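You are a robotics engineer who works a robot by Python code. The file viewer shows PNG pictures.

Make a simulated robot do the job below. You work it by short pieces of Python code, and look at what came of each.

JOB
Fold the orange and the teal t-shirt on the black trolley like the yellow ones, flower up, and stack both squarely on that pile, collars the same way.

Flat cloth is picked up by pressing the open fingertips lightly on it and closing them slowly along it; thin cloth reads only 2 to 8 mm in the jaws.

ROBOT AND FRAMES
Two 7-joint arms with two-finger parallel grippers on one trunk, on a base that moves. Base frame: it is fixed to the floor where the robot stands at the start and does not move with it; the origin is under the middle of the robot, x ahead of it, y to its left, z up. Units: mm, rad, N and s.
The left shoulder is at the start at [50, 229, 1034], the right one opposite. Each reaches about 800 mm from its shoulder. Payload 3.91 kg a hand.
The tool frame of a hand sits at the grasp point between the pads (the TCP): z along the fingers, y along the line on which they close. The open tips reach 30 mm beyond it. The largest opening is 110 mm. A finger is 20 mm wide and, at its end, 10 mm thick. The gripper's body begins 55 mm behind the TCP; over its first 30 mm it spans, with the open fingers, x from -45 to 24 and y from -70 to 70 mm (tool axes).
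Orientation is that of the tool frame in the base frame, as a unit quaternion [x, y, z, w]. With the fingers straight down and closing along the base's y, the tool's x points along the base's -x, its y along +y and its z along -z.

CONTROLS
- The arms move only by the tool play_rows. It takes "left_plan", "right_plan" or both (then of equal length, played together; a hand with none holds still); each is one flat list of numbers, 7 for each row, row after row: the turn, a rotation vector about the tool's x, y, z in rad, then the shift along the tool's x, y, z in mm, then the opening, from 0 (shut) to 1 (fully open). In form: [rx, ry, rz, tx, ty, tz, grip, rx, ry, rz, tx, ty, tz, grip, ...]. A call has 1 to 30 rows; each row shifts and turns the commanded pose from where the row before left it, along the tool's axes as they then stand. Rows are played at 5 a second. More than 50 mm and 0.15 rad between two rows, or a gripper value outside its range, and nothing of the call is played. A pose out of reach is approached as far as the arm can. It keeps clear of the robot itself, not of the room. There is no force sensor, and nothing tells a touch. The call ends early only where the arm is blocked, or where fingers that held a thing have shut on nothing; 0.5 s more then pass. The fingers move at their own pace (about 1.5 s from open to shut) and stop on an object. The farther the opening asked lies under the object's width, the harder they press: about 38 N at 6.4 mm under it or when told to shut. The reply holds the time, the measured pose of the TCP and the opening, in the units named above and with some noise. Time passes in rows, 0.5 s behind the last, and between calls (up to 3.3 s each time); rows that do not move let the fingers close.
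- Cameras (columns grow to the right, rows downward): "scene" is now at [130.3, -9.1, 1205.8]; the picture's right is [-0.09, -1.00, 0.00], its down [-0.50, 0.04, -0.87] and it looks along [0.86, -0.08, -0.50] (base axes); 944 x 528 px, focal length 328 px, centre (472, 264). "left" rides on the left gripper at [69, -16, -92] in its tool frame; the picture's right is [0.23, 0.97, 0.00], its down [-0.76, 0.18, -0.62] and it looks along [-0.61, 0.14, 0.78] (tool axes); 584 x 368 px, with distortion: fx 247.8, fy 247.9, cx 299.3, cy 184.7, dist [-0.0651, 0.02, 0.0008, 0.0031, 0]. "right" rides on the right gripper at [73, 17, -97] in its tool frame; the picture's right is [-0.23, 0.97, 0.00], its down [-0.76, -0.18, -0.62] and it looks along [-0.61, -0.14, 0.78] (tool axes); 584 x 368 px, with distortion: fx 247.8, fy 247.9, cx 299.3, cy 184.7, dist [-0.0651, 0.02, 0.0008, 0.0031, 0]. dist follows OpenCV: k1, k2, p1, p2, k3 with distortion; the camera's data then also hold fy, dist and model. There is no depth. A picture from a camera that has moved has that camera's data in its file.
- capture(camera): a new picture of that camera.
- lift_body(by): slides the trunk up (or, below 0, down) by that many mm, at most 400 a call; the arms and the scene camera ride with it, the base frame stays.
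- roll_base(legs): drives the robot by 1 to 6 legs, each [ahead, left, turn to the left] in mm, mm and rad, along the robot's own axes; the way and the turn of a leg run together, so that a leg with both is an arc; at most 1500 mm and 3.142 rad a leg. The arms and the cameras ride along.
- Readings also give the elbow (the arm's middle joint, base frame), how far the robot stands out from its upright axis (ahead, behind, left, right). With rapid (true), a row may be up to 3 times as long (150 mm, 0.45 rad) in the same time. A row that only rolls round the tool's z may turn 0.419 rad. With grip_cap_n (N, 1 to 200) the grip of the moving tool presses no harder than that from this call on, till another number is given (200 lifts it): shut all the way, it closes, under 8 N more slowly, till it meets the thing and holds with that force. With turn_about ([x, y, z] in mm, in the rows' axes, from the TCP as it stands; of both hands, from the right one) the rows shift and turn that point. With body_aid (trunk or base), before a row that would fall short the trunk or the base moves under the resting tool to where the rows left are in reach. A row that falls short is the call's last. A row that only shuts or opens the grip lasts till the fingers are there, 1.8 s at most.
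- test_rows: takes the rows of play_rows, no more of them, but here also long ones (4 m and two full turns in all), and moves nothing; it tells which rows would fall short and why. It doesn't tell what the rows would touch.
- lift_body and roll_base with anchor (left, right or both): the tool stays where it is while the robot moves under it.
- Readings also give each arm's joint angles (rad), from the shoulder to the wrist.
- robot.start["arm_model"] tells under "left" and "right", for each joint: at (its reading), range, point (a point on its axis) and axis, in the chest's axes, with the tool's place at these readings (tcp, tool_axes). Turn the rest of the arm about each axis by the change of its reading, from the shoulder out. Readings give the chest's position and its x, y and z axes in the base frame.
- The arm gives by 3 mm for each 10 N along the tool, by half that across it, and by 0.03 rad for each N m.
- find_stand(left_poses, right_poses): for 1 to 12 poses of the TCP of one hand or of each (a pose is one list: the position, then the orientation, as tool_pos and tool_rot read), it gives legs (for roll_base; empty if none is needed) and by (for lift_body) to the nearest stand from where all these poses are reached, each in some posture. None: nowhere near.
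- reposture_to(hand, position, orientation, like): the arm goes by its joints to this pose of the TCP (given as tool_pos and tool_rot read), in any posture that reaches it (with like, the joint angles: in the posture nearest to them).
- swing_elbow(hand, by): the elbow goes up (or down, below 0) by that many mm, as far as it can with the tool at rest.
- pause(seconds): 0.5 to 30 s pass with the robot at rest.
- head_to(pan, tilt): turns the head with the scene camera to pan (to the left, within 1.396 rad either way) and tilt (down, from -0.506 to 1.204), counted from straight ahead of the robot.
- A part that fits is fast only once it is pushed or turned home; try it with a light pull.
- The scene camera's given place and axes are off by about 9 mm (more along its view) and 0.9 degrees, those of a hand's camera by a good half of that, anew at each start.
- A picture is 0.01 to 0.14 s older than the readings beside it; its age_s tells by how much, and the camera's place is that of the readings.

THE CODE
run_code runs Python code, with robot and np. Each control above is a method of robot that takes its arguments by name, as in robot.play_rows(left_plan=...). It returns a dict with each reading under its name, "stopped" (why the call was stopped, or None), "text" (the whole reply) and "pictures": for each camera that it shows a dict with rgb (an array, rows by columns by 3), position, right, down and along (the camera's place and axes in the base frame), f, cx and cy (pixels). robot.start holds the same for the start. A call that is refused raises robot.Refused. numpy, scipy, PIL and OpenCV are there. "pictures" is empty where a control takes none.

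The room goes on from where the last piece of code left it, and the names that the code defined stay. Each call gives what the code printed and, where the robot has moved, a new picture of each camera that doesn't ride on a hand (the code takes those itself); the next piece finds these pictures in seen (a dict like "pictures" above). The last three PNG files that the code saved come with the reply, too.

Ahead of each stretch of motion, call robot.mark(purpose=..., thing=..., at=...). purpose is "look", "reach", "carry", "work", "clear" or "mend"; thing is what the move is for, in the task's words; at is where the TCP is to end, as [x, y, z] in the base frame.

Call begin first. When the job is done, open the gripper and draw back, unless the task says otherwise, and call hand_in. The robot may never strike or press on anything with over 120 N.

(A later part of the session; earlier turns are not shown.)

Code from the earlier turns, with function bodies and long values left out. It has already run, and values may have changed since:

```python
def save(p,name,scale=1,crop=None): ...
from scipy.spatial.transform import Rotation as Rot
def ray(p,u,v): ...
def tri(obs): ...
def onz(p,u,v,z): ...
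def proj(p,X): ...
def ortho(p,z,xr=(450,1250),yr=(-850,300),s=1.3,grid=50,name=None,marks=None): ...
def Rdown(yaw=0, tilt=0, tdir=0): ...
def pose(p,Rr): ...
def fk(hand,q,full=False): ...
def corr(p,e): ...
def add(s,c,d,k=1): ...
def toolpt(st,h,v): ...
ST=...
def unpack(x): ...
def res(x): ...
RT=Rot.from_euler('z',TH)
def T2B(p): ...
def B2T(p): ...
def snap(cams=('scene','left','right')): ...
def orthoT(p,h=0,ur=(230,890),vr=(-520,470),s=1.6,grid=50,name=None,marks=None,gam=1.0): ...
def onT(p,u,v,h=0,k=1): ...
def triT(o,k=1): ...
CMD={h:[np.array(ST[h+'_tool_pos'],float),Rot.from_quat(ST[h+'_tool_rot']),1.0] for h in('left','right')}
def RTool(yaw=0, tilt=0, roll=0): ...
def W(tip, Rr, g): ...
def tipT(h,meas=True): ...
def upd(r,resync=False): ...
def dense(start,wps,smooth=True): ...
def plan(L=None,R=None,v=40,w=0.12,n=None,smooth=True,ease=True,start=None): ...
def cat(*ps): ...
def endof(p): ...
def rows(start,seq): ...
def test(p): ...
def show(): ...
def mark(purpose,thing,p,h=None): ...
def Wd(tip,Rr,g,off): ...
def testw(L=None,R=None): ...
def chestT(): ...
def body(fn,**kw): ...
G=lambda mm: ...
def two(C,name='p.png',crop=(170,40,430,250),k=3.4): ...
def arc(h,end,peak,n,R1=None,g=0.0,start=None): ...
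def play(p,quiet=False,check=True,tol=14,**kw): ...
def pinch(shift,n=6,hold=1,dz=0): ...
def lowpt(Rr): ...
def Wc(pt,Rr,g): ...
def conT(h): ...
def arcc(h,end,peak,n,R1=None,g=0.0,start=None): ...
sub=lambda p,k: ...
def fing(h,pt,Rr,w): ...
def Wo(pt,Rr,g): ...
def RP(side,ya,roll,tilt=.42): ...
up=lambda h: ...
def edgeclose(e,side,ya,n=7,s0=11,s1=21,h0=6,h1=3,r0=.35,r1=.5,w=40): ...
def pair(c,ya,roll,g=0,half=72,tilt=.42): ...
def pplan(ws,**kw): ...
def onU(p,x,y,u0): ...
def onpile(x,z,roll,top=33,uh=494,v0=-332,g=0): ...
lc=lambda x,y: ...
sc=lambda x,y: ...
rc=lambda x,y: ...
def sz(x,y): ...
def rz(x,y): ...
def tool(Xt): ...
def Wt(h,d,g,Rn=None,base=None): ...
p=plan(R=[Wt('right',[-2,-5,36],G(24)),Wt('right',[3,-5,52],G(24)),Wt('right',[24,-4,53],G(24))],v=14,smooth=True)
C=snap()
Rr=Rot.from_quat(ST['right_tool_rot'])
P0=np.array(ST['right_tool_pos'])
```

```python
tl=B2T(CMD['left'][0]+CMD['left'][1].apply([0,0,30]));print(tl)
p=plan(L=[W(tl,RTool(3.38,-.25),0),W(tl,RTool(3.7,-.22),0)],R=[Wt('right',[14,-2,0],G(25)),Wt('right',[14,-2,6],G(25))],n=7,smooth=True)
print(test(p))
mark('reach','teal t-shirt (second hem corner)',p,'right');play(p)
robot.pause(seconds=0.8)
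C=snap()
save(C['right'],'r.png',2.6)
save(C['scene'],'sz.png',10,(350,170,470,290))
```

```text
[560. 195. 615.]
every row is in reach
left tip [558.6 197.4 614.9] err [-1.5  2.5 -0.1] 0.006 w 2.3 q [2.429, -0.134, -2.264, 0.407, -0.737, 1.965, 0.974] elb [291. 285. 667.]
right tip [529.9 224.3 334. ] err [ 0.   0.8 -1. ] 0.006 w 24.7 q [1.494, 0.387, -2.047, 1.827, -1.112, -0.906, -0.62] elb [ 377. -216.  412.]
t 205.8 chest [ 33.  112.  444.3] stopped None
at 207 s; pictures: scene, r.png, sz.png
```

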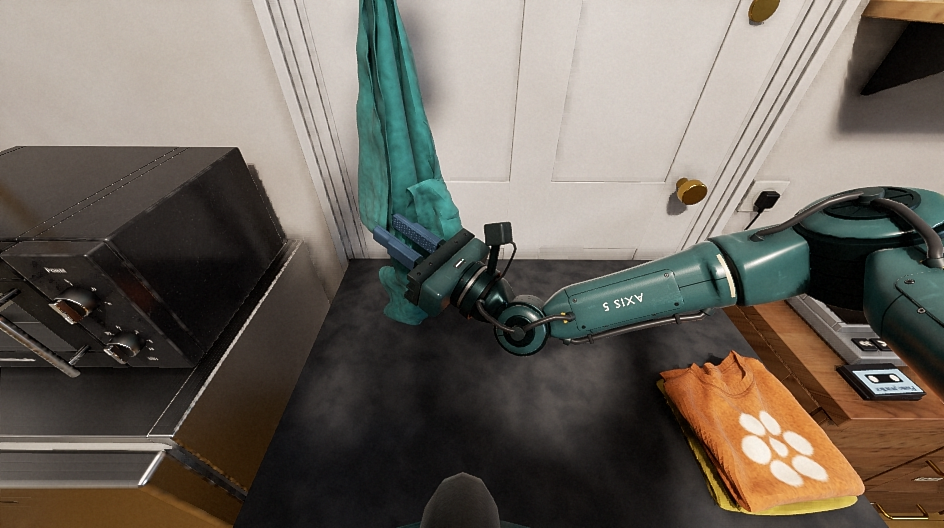

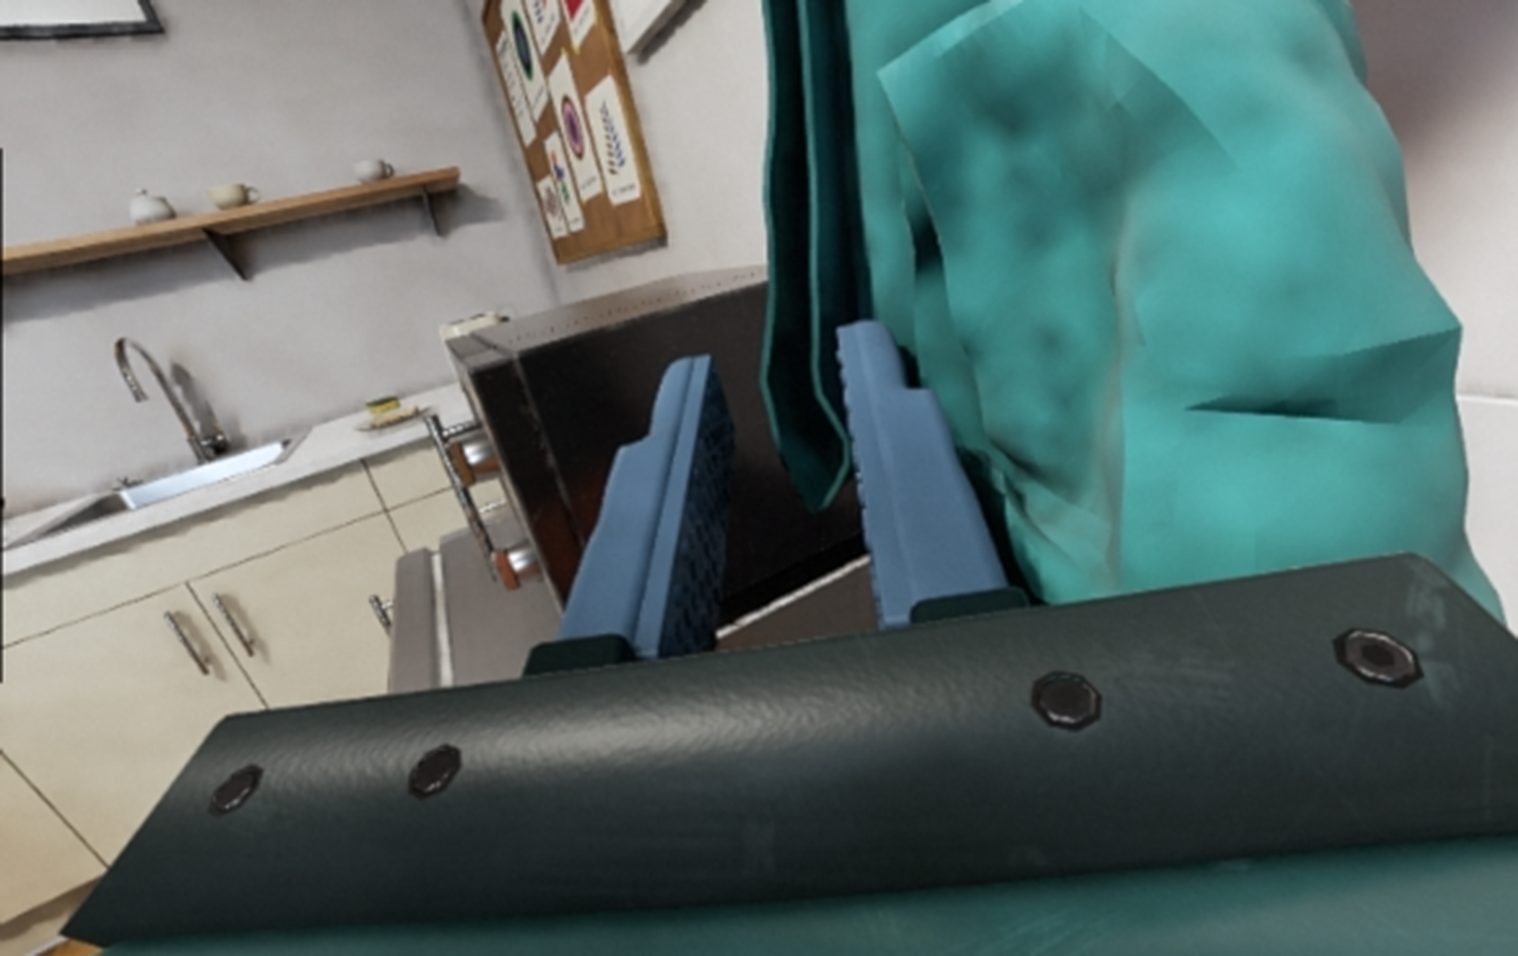

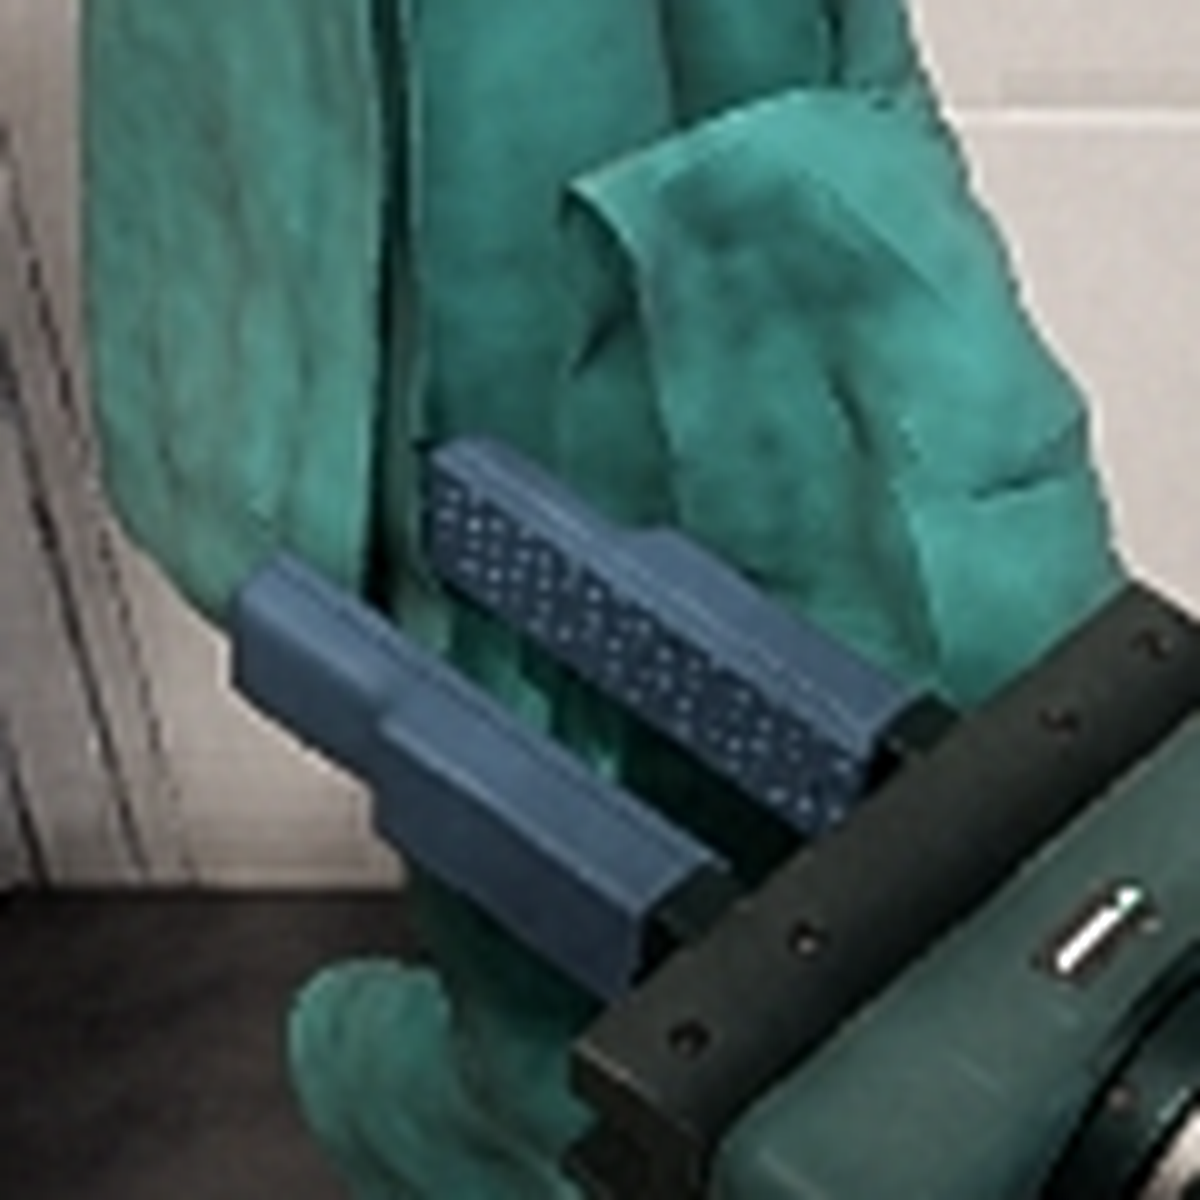

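```python
Rr=Rot.from_quat(ST['right_tool_rot']);P0=np.array(ST['right_tool_pos'])
for nm,a,b in [('farlip',(455,610),(850,445)),('nearlip',(365,560),(762,380))]:
    X,e=triT([sz(*a),rz(*b)]);print(nm,X,e,'tool',tool(X))
p=plan(R=[Wt('right',[0,0,14],G(25)),Wt('right',[-8,0,24],G(25))],n=4,smooth=True)
mark('reach','teal t-shirt (second hem corner)',p,'right');play(p)
C=snap()
save(C['right'],'r.png',2.6)
save(C['scene'],'sz.png',10,(350,170,470,290))
```

```text
farlip [541.2 217.3 315.9] [0.1, 0.1] tool [-17.6  13.3  25.6]
nearlip [526.7 223.9 334.2] [0.3, 0.3] tool [ 0.8 -2.4 28.1]
left tip [558.9 197.  615. ] err [-1.3  2.1  0. ] 0.006 w 2.3 q [2.429, -0.133, -2.262, 0.412, -0.735, 1.962, 0.974] elb [291. 286. 667.]
right tip [543.9 245.2 333.5] err [-0.2  0.8 -0.4] 0.009 w 24.7 q [1.492, 0.314, -2.037, 1.735, -1.096, -0.894, -0.592] elb [ 384. -194.  412.]
t 208.2 chest [ 33.2 111.7 444.6] stopped None
at 210 s; pictures: scene, r.png, sz.png
```

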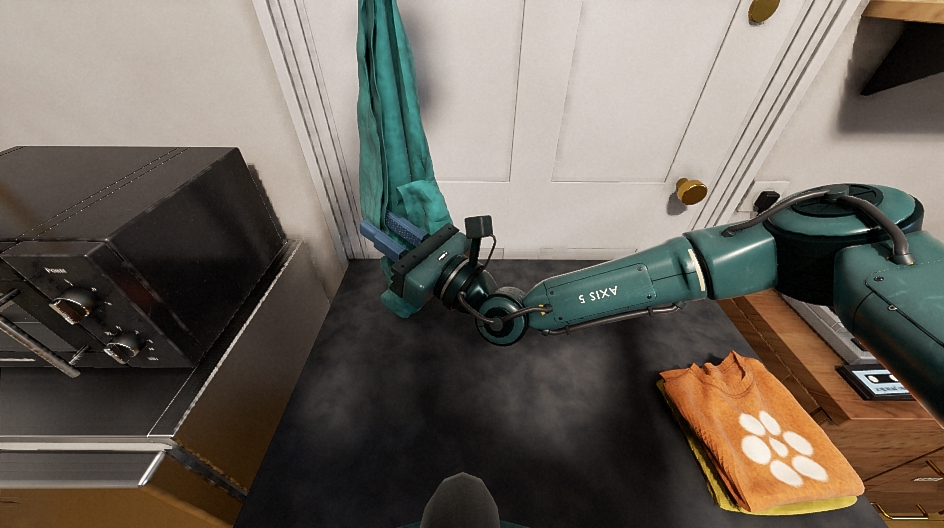

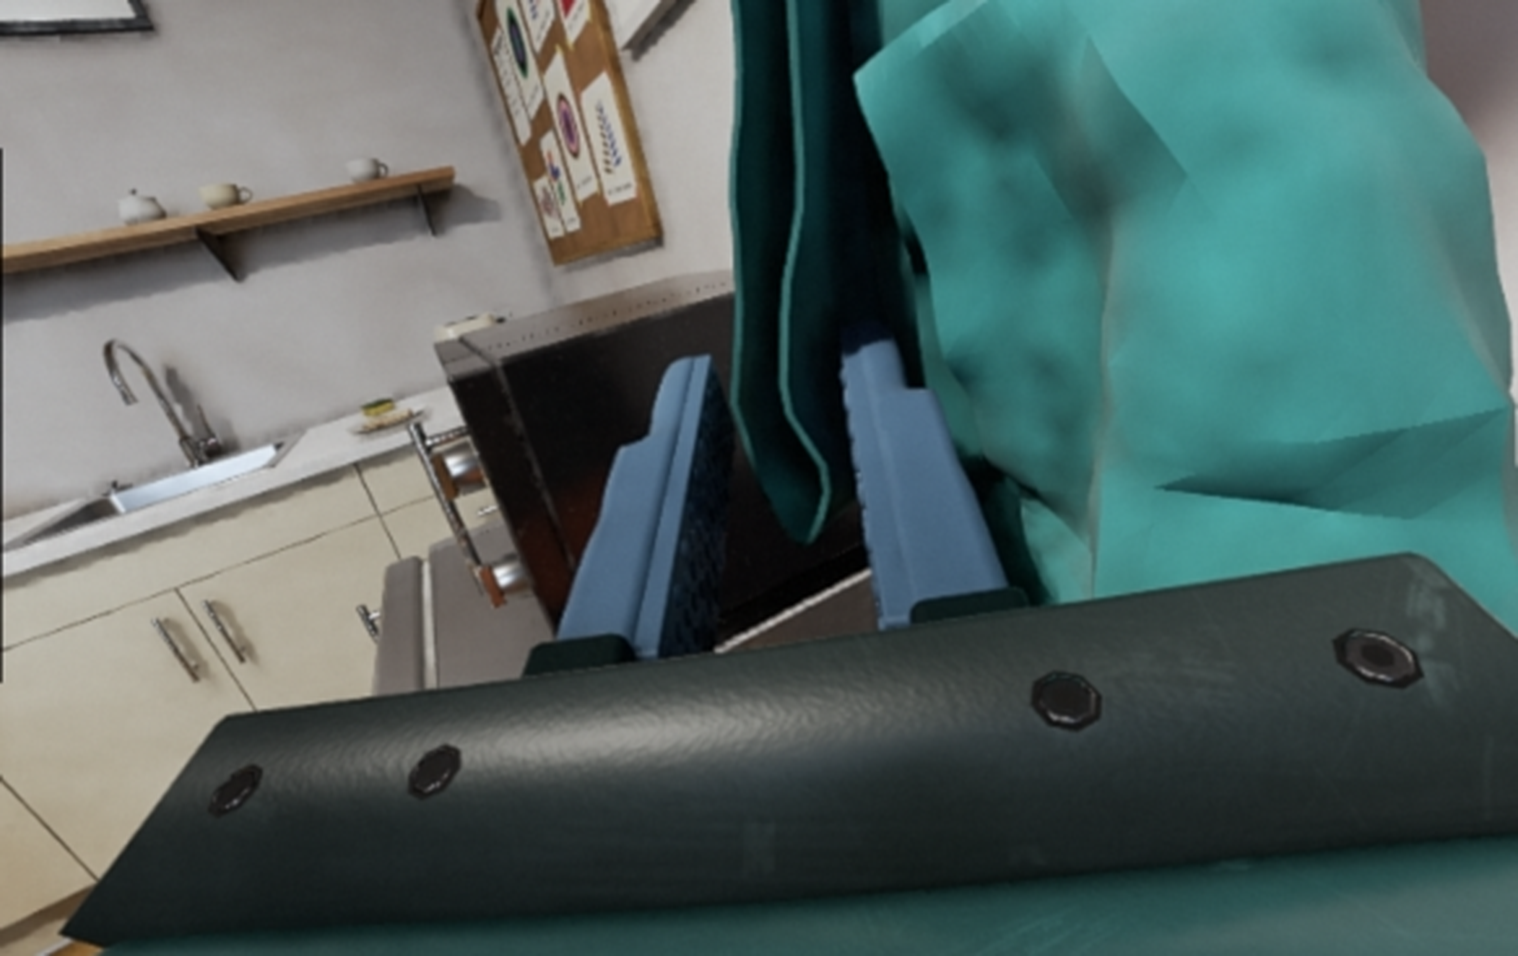

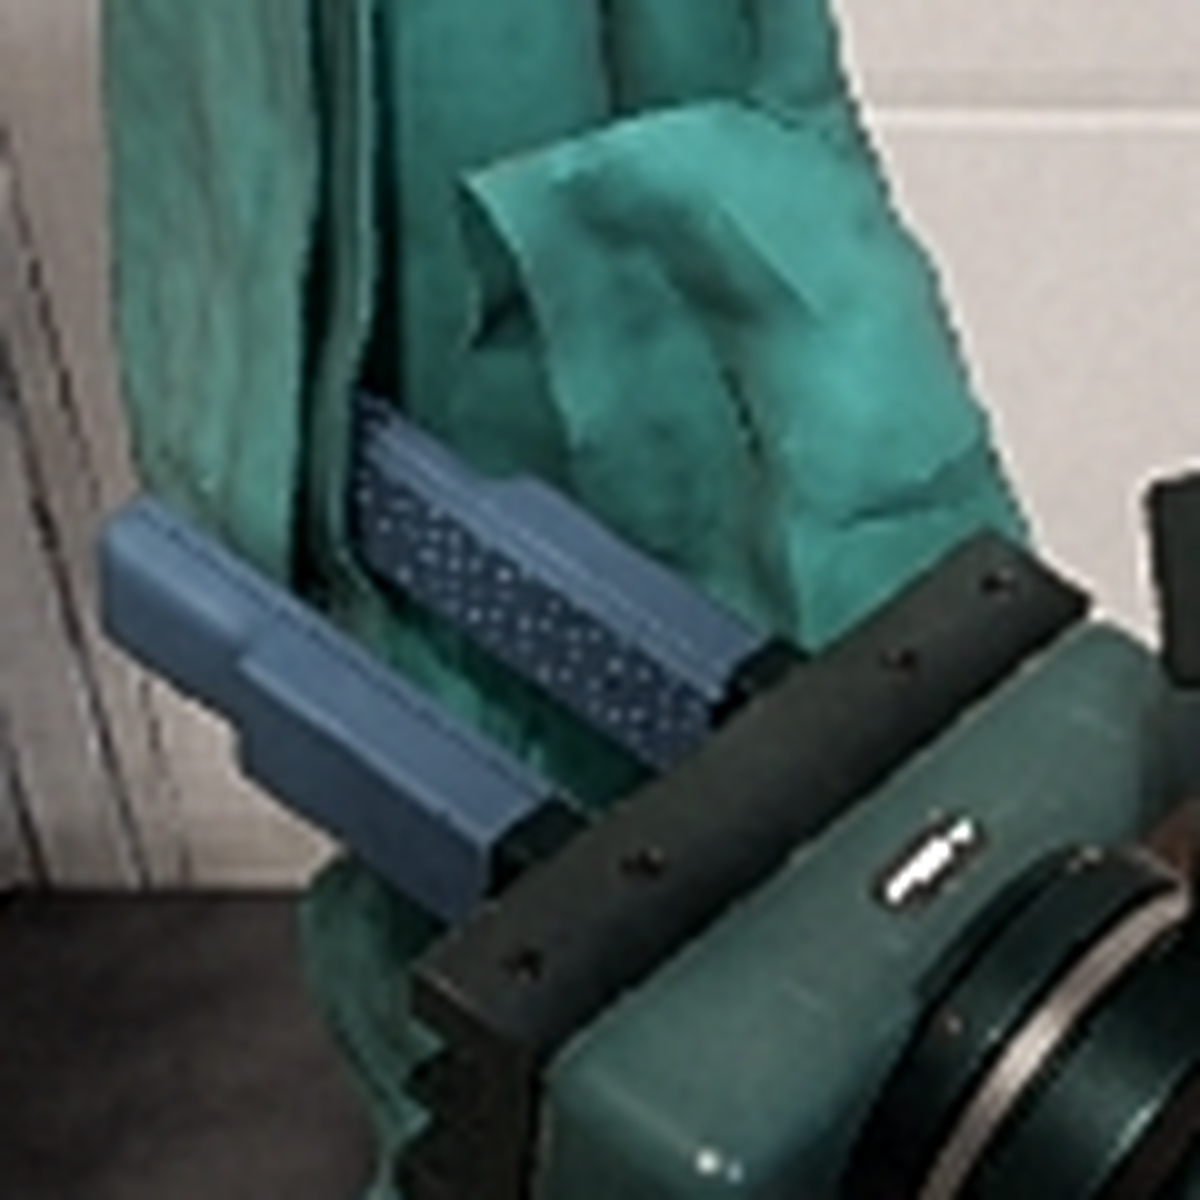

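```python
Rr=Rot.from_quat(ST['right_tool_rot']);P0=np.array(ST['right_tool_pos'])
for nm,a,b in [('farlip',(405,620),(828,485)),('farlip2',(338,520),(783,400)),('nearlip',(292,560),(733,405))]:
    X,e=triT([sz(*a),rz(*b)]);print(nm,X,e,'tool',tool(X))
```

```text
farlip [539.9 224.3 315.4] [0.1, 0.1] tool [-12.1   8.3   6.3]
farlip2 [537.4 230.  333. ] [0.3, 0.3] tool [ 4.   3.1 14.3]
nearlip [528.6 234.3 333.4] [0.5, 0.5] tool [ 4.7 -6.6 13.1]
at 210 s; pictures: none, as the robot has not moved
```

```python
p={'right':[Wt('right',[-1,0,0],G(12)),Wt('right',[-2,0,0],0),Wt('right',[-2,0,0],0)]}
mark('reach','teal t-shirt (second hem corner)',p,'right');play(p)
C=snap()
save(C['right'],'r.png',2.6)
save(C['scene'],'sz.png',10,(350,170,470,290))
```

```text
left tip [558.9 197.2 614.9] err [-1.3  2.3 -0.1] 0.006 w 2.3 q [2.429, -0.133, -2.262, 0.412, -0.735, 1.962, 0.974] elb [291. 286. 667.]
right tip [544.3 245.9 331.4] err [-0.   1.1 -0.6] 0.008 w 2.7 q [1.487, 0.311, -2.039, 1.73, -1.1, -0.895, -0.59] elb [ 383. -193.  410.]
t 210.2 chest [ 33.2 111.9 444.6] stopped None
at 212 s; pictures: scene, r.png, sz.png
```

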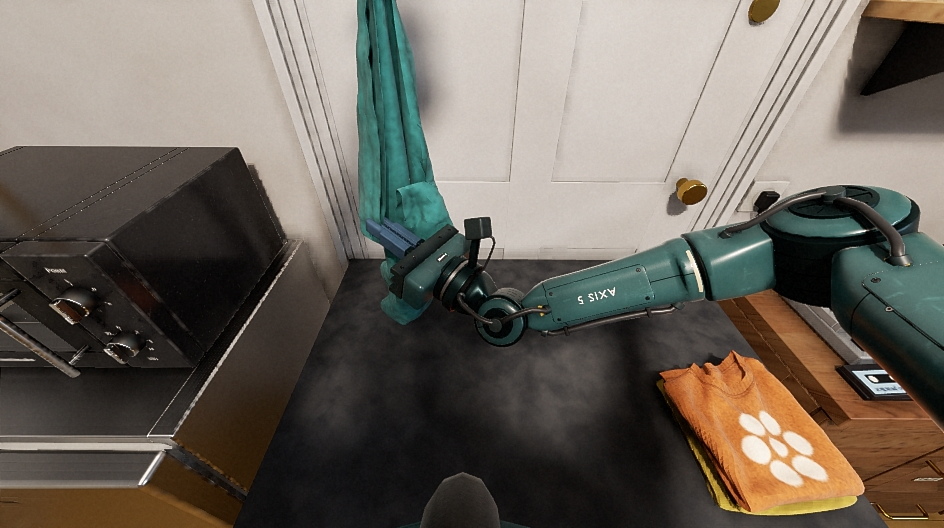

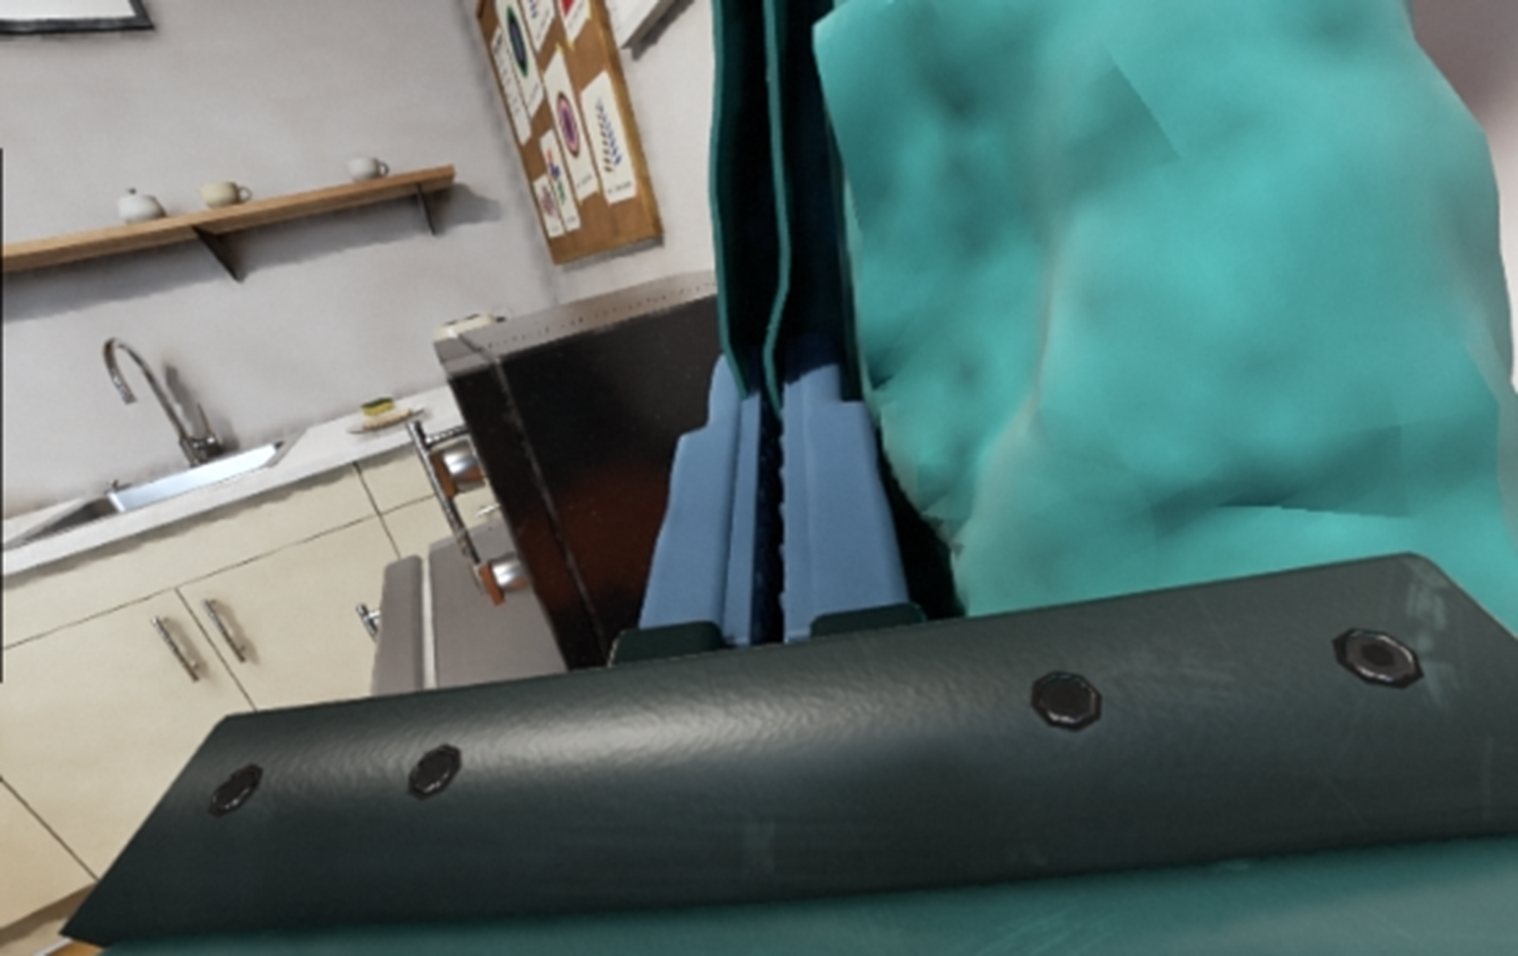

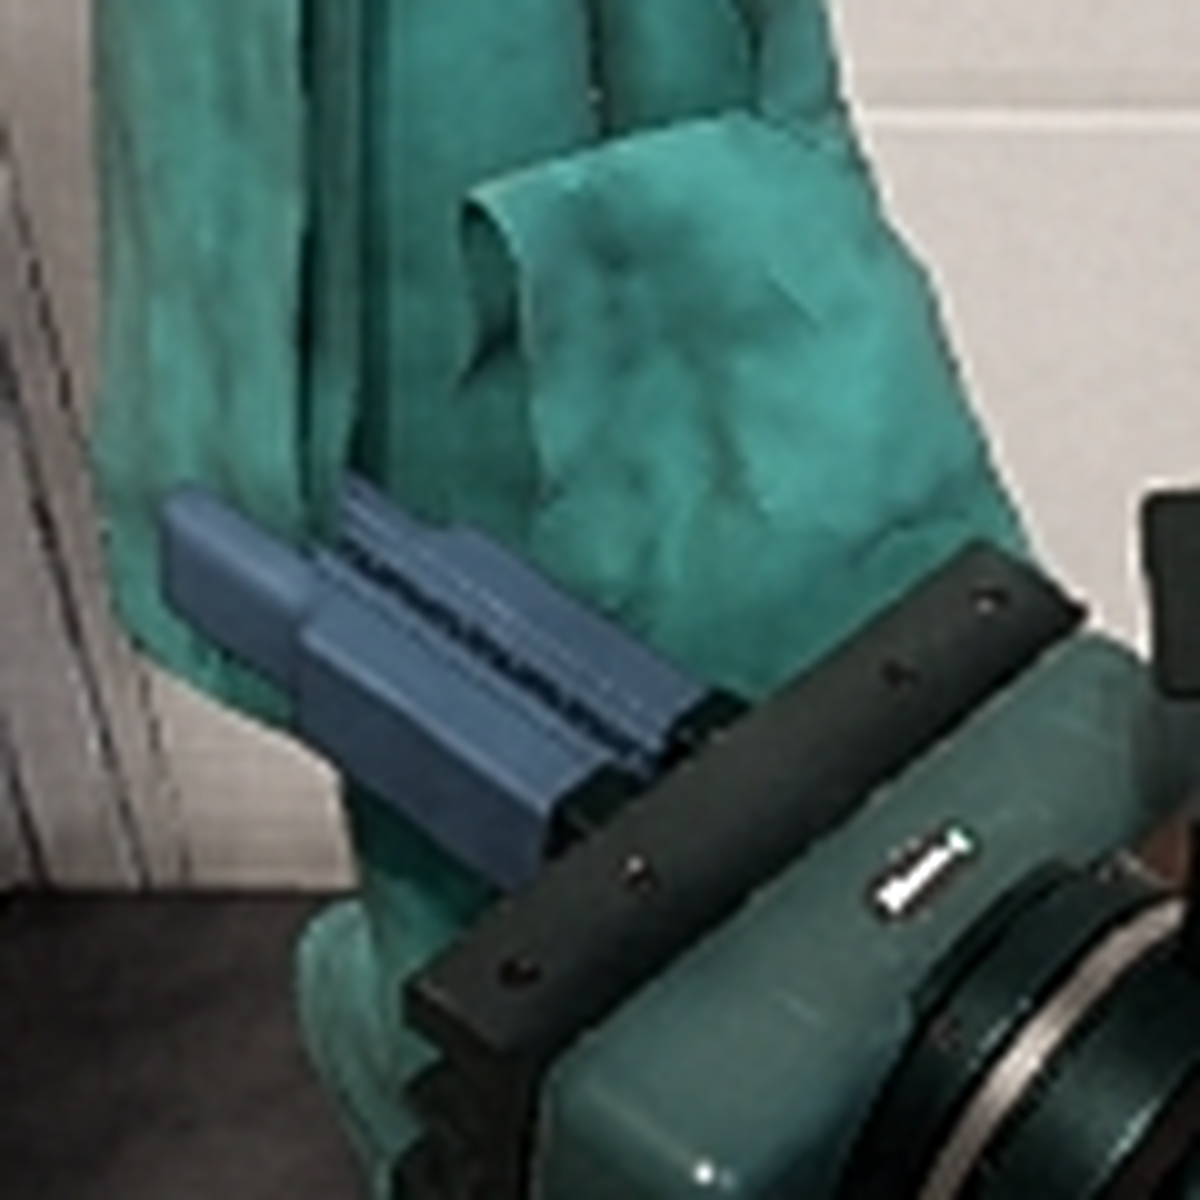

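```python
tL=B2T(CMD['left'][0]+CMD['left'][1].apply([0,0,30]));tR=B2T(CMD['right'][0]+CMD['right'][1].apply([0,0,30]))
def gpR(a): return B2T(a[0]+a[1].apply([10,0,18]))
def gpL(a): return B2T(a[0]+a[1].apply([0,0,30]))
print(tL,tR,np.linalg.norm(gpR(CMD['right'])-gpL(CMD['left'])))
Lp=[(553,196,615),(520,200,615),(450,210,615),(380,215,615)]
Of=[(-58,0,-273),(-88,-105,-238),(-55,-218,-150),(0,-275,0)]
LR=[RTool(3.8,-.15),RTool(4.05,.1),RTool(4.4,.4),RTool(4.71,.7)]
RR=[RTool(-2.15,-1.7),RTool(-2.05,-1.35),RTool(-1.82,-.85),RTool(-1.57,-.35)]
p=plan(L=[W(a,r,0) for a,r in zip(Lp,LR)],R=[W(np.add(a,o),r,0) for a,o,r in zip(Lp,Of,RR)],v=32,w=.11)
print(len(p['left']),[round(np.linalg.norm(gpR(b)-gpL(a))) for a,b in zip(p['left'],p['right'])])
print(test(p))
```

```text
[560. 195. 615.] [544.511 244.671 332.073] 280.19264812840595
18 [278, 274, 271, 267, 264, 265, 264, 261, 257, 255, 257, 257, 256, 253, 253, 258, 266, 270]
left hand would fall short: row 4, 6 (row 4: joint 3, 6 at its end (1 is at the shoulder); short by 5.0 mm and 0.087 rad; another posture of the arm reaches the last pose; with body_aid the robot looks for a place from which the rows are in reach)
at 212 s; pictures: scene
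```

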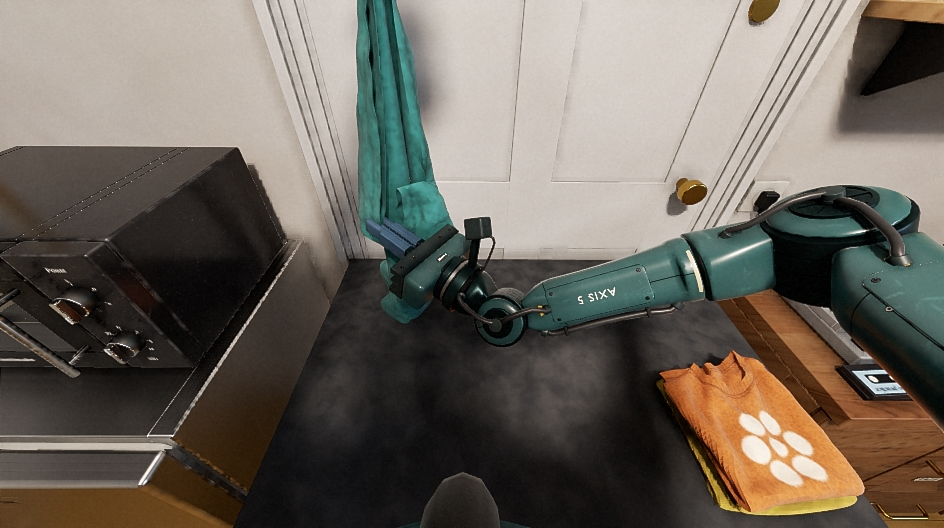

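```python
def RL(yaw,lu=0,lv=0):
    # fingers lean toward +u by lu and toward +v by lv, after the yaw
    return RT*Rot.from_rotvec([lv,-lu,0])*RT.inv()*RTool(yaw)
for lu in (.3,.45):
  for uu in (380,420):
    Lp=[(553,196,615),(525,200,612),(470,210,605),(uu,215,600)]
    LR=[RL(3.75,.26,.05),RL(4.0,lu,-.12),RL(4.35,lu,-.42),RL(4.65,lu,-.7)]
    RR=[RTool(-2.15,-1.7),RTool(-2.05,-1.35),RTool(-1.85,-.9),RL(-1.57,lu,.4)]
    p=plan(L=[W(a,r,0) for a,r in zip(Lp,LR)],R=[W(np.add(a,o),r,0) for a,o,r in zip(Lp,Of,RR)],v=32,w=.11)
    print(lu,uu,len(p['left']),test(p))
print([ (j['range']) for j in robot.start['arm_model']['left']['joints']] if 'joints' in robot.start['arm_model']['left'] else robot.start['arm_model']['left'])
```

```text
0.3 380 18 every row is in reach
0.3 420 18 every row is in reach
0.45 380 19 every row is in reach
0.45 420 19 every row is in reach
{'at': [2.52095, 0.29182, -2.14798, 1.23133, -0.67003, 1.70903, -2.41047], 'range': [[-1.15192, 2.96706], [-0.40143, 2.56563], [-2.56563, 2.56563], [0.03491, 2.51327], [-2.86234, 2.86234], [-2.00713, 2.00713], [-3.00197, 3.00197]], 'point': [[50.0, 164.6, 0.0], [50.0, 229.0, 0.0], [101.8, 255.8, 72.5], [234.3, 302.1, 239.1], [311.6, 249.5, 268.5], [461.8, 114.6, 298.1], [462.1, 114.3, 243.1]], 'axis': [[0.0, -1.0, 0.0], [-0.8135, 0.0, 0.5815], [-0.5569, -0.2877, -0.7791], [0.5904, 0.5226, -0.6151], [-0.7362, 0.661, -0.1451], [0.6682, 0.744, -0.0008], [-0.0051, 0.0056, 1.0]], 'slides': [False, False, False, False, False, False, False], 'tcp': [462.8, 113.6, 108.2], 'tool_axes': [[-1.0, 0.0007, -0.0051], [0.0007, 1.0, -0.0056], [0.0051, -0.0056, -1.0]]}
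at 212 s; pictures: scene
```

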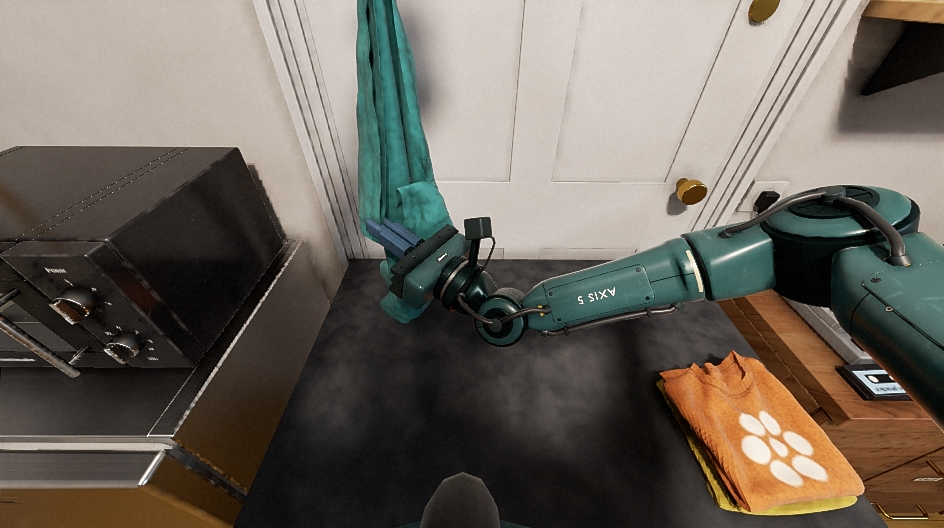

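```python
def RH(yaw,tilt,lu): return RT*Rot.from_rotvec([0,-lu,0])*RT.inv()*RTool(yaw,tilt)
Lp=[(553,196,615),(525,200,612),(465,210,605),(390,215,600)]
Of=[(-58,0,-275),(-90,-108,-243),(-56,-224,-154),(0,-280,-4)]
LR=[RL(3.75,.26,.05),RL(4.0,.3,-.12),RL(4.35,.3,-.42),RH(4.71,.7,.3)]
RR=[RTool(-2.15,-1.7),RTool(-2.05,-1.35),RTool(-1.85,-.9),RH(-1.57,-.4,.3)]
p=plan(L=[W(a,r,0) for a,r in zip(Lp,LR)],R=[W(np.add(a,o),r,0) for a,o,r in zip(Lp,Of,RR)],v=30,w=.10)
print(len(p['left']),[round(np.linalg.norm(gpR(b)-gpL(a))) for a,b in zip(p['left'],p['right'])])
mark('work','teal t-shirt (spread by the hem)',p,'right');play(p)
C=snap()
save(C['scene'],'s.png',2)
save(C['right'],'r.png',2.2)
save(C['left'],'l.png',2.2)
```

```text
20 [278, 275, 274, 271, 269, 269, 270, 269, 266, 263, 263, 265, 265, 264, 261, 260, 262, 267, 272, 276]
left tip [389.1 216.4 600.1] err [-1.   1.5 -0. ] 0.008 w 2.3 q [2.683, 0.908, -1.862, 1.815, -0.569, 1.246, 2.443] elb [176. 574. 627.]
right tip [391.7 -64.3 596.3] err [1.9 0.7 0.4] 0.009 w 2.7 q [2.684, 0.913, -1.792, 1.724, -0.749, 1.611, -0.663] elb [ 180. -350.  627.]
t 216.7 chest [ 33.2 111.8 444.9] stopped None
at 219 s; pictures: scene, s.png, r.png, l.png
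```

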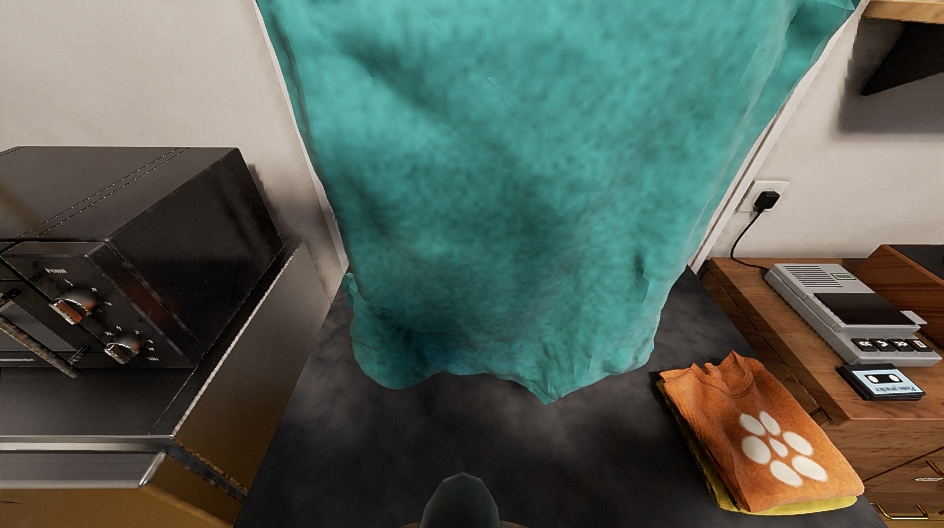

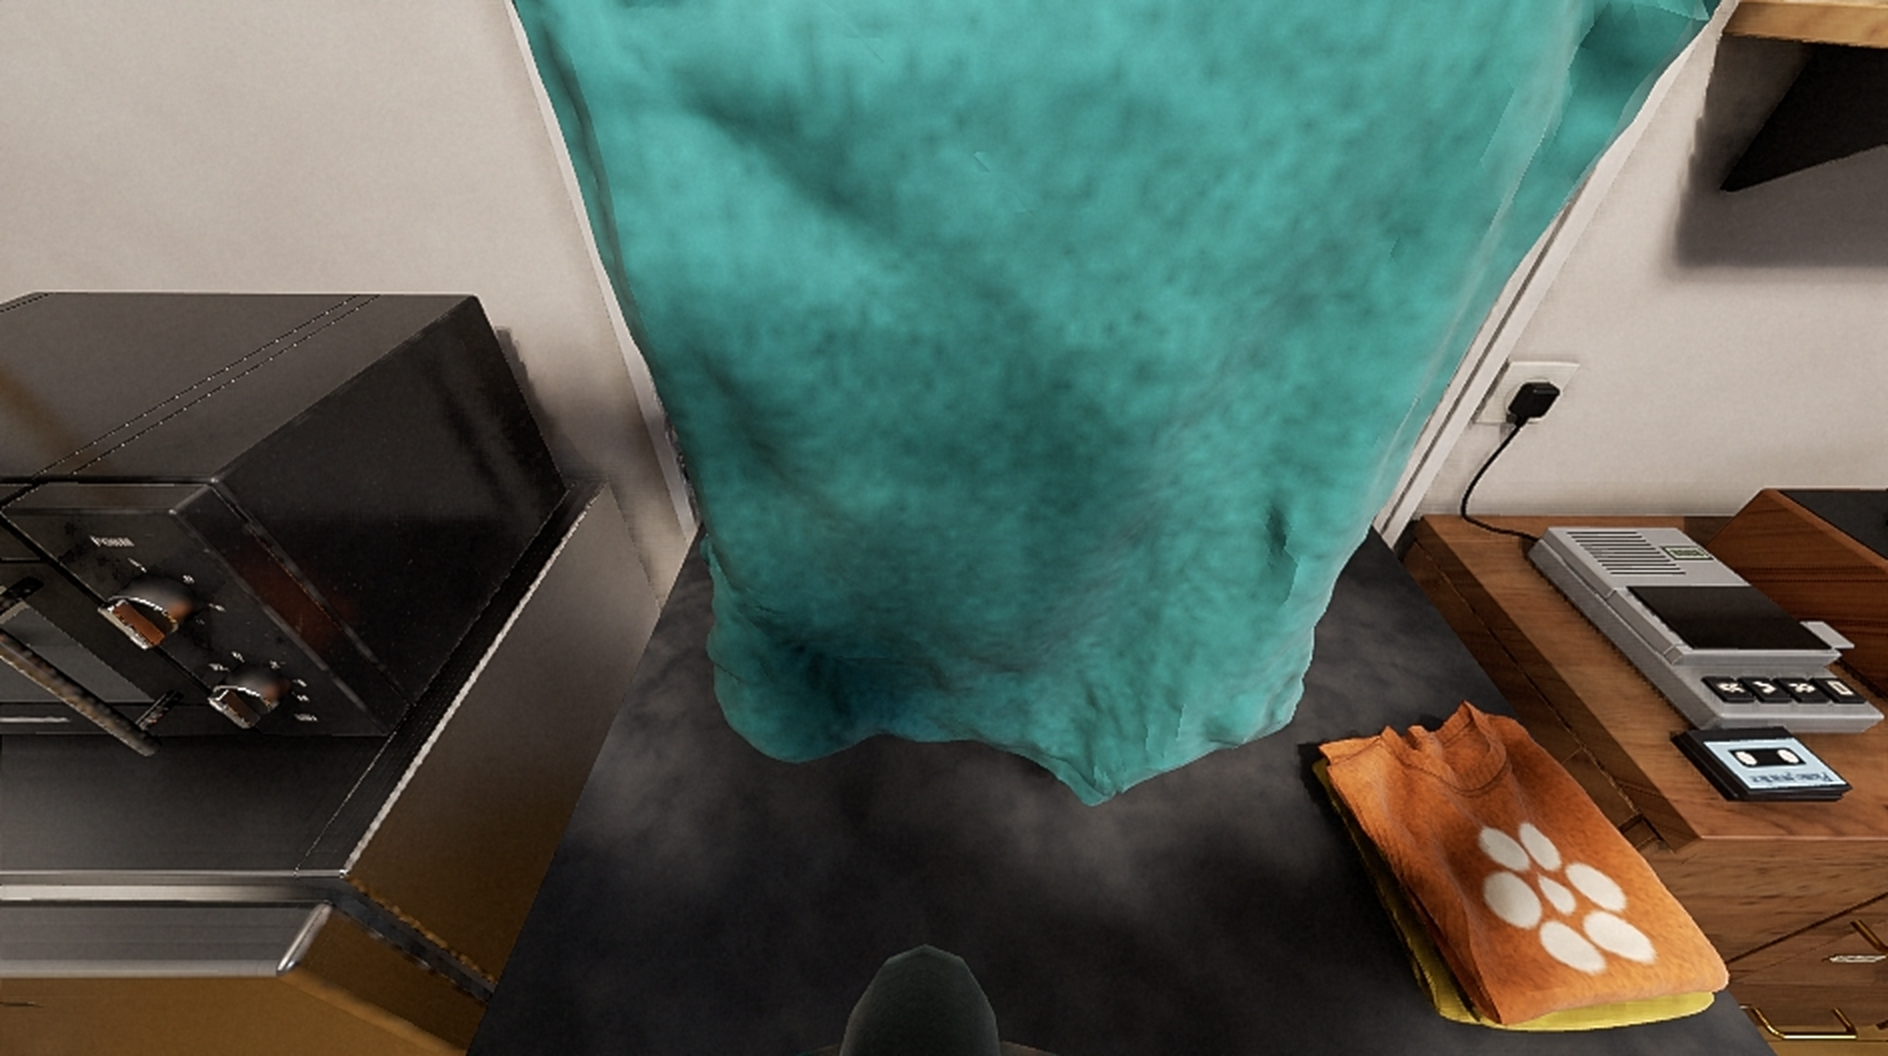

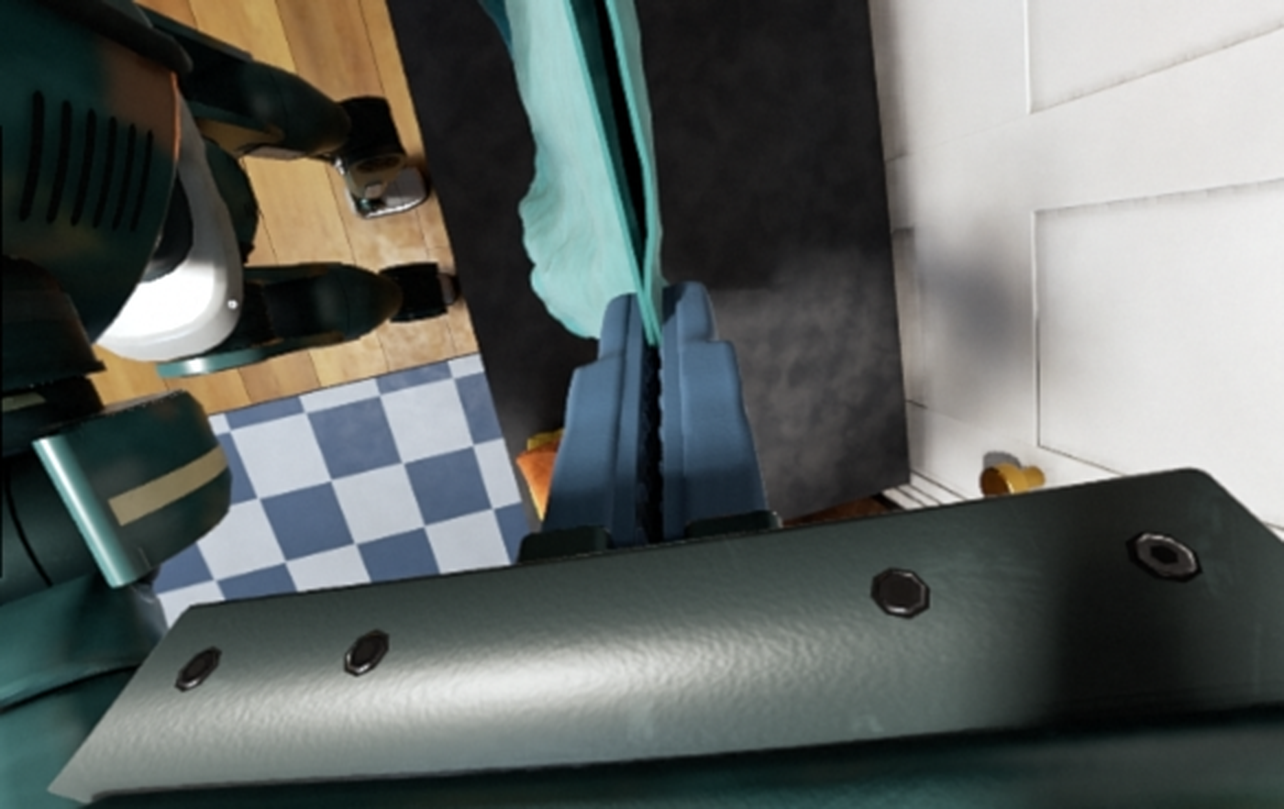

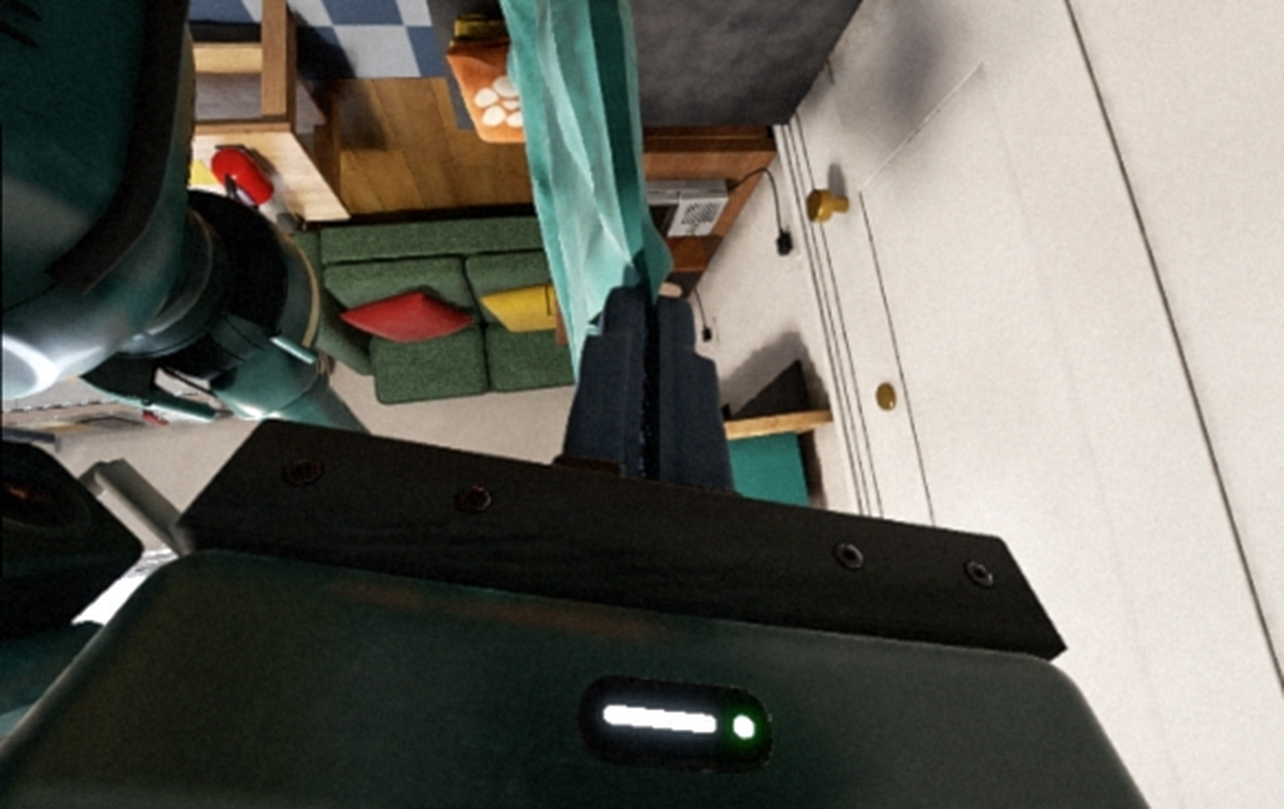

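```python
C=snap()
save(C['scene'],'s.png',4.5,(310,190,730,430))
save(C['right'],'r.png',6,(190,0,370,170))
save(C['left'],'l.png',6,(190,0,370,170))
for h in C: print(h,B2T(C[h]['position']).round(1))
Rr=Rot.from_quat(ST['right_tool_rot']);P0=np.array(ST['right_tool_pos'])
for xy in [(550,403),(400,388),(445,370),(650,360),(660,310),(345,275),(355,350)]:
    print(xy,[onU(C['scene'],xy[0],xy[1],u) for u in (360,390,440)])
```

```text
scene [163.5 111.4 579.2]
left [358.8 363.8 646.4]
right [368.3 -49.9 729.8]
(550, 403) [array([360. ,  13.8, 187.1]), array([390. ,  -1.1, 127.3]), array([440. , -26. ,  27.5])]
(400, 388) [array([360. , 193.6, 221.4]), array([390. , 206.2, 166.8]), array([440. , 227.1,  75.7])]
(445, 370) [array([360. , 139.5, 259.8]), array([390. , 143.8, 211.1]), array([440. , 150.9, 129.8])]
(650, 360) [array([360. , -76. , 280.6]), array([ 390. , -104.6,  235. ]), array([ 440. , -152.3,  159. ])]
(660, 310) [array([360. , -57.1, 358.6]), array([390. , -82.8, 324.9]), array([ 440. , -125.7,  268.8])]
(345, 275) [array([360. , 213.8, 399. ]), array([390. , 229.4, 371.5]), array([440. , 255.5, 325.6])]
(355, 350) [array([360. , 229. , 295.9]), array([390. , 247. , 252.7]), array([440. , 276.9, 180.6])]
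at 219 s; pictures: s.png, r.png, l.png
```

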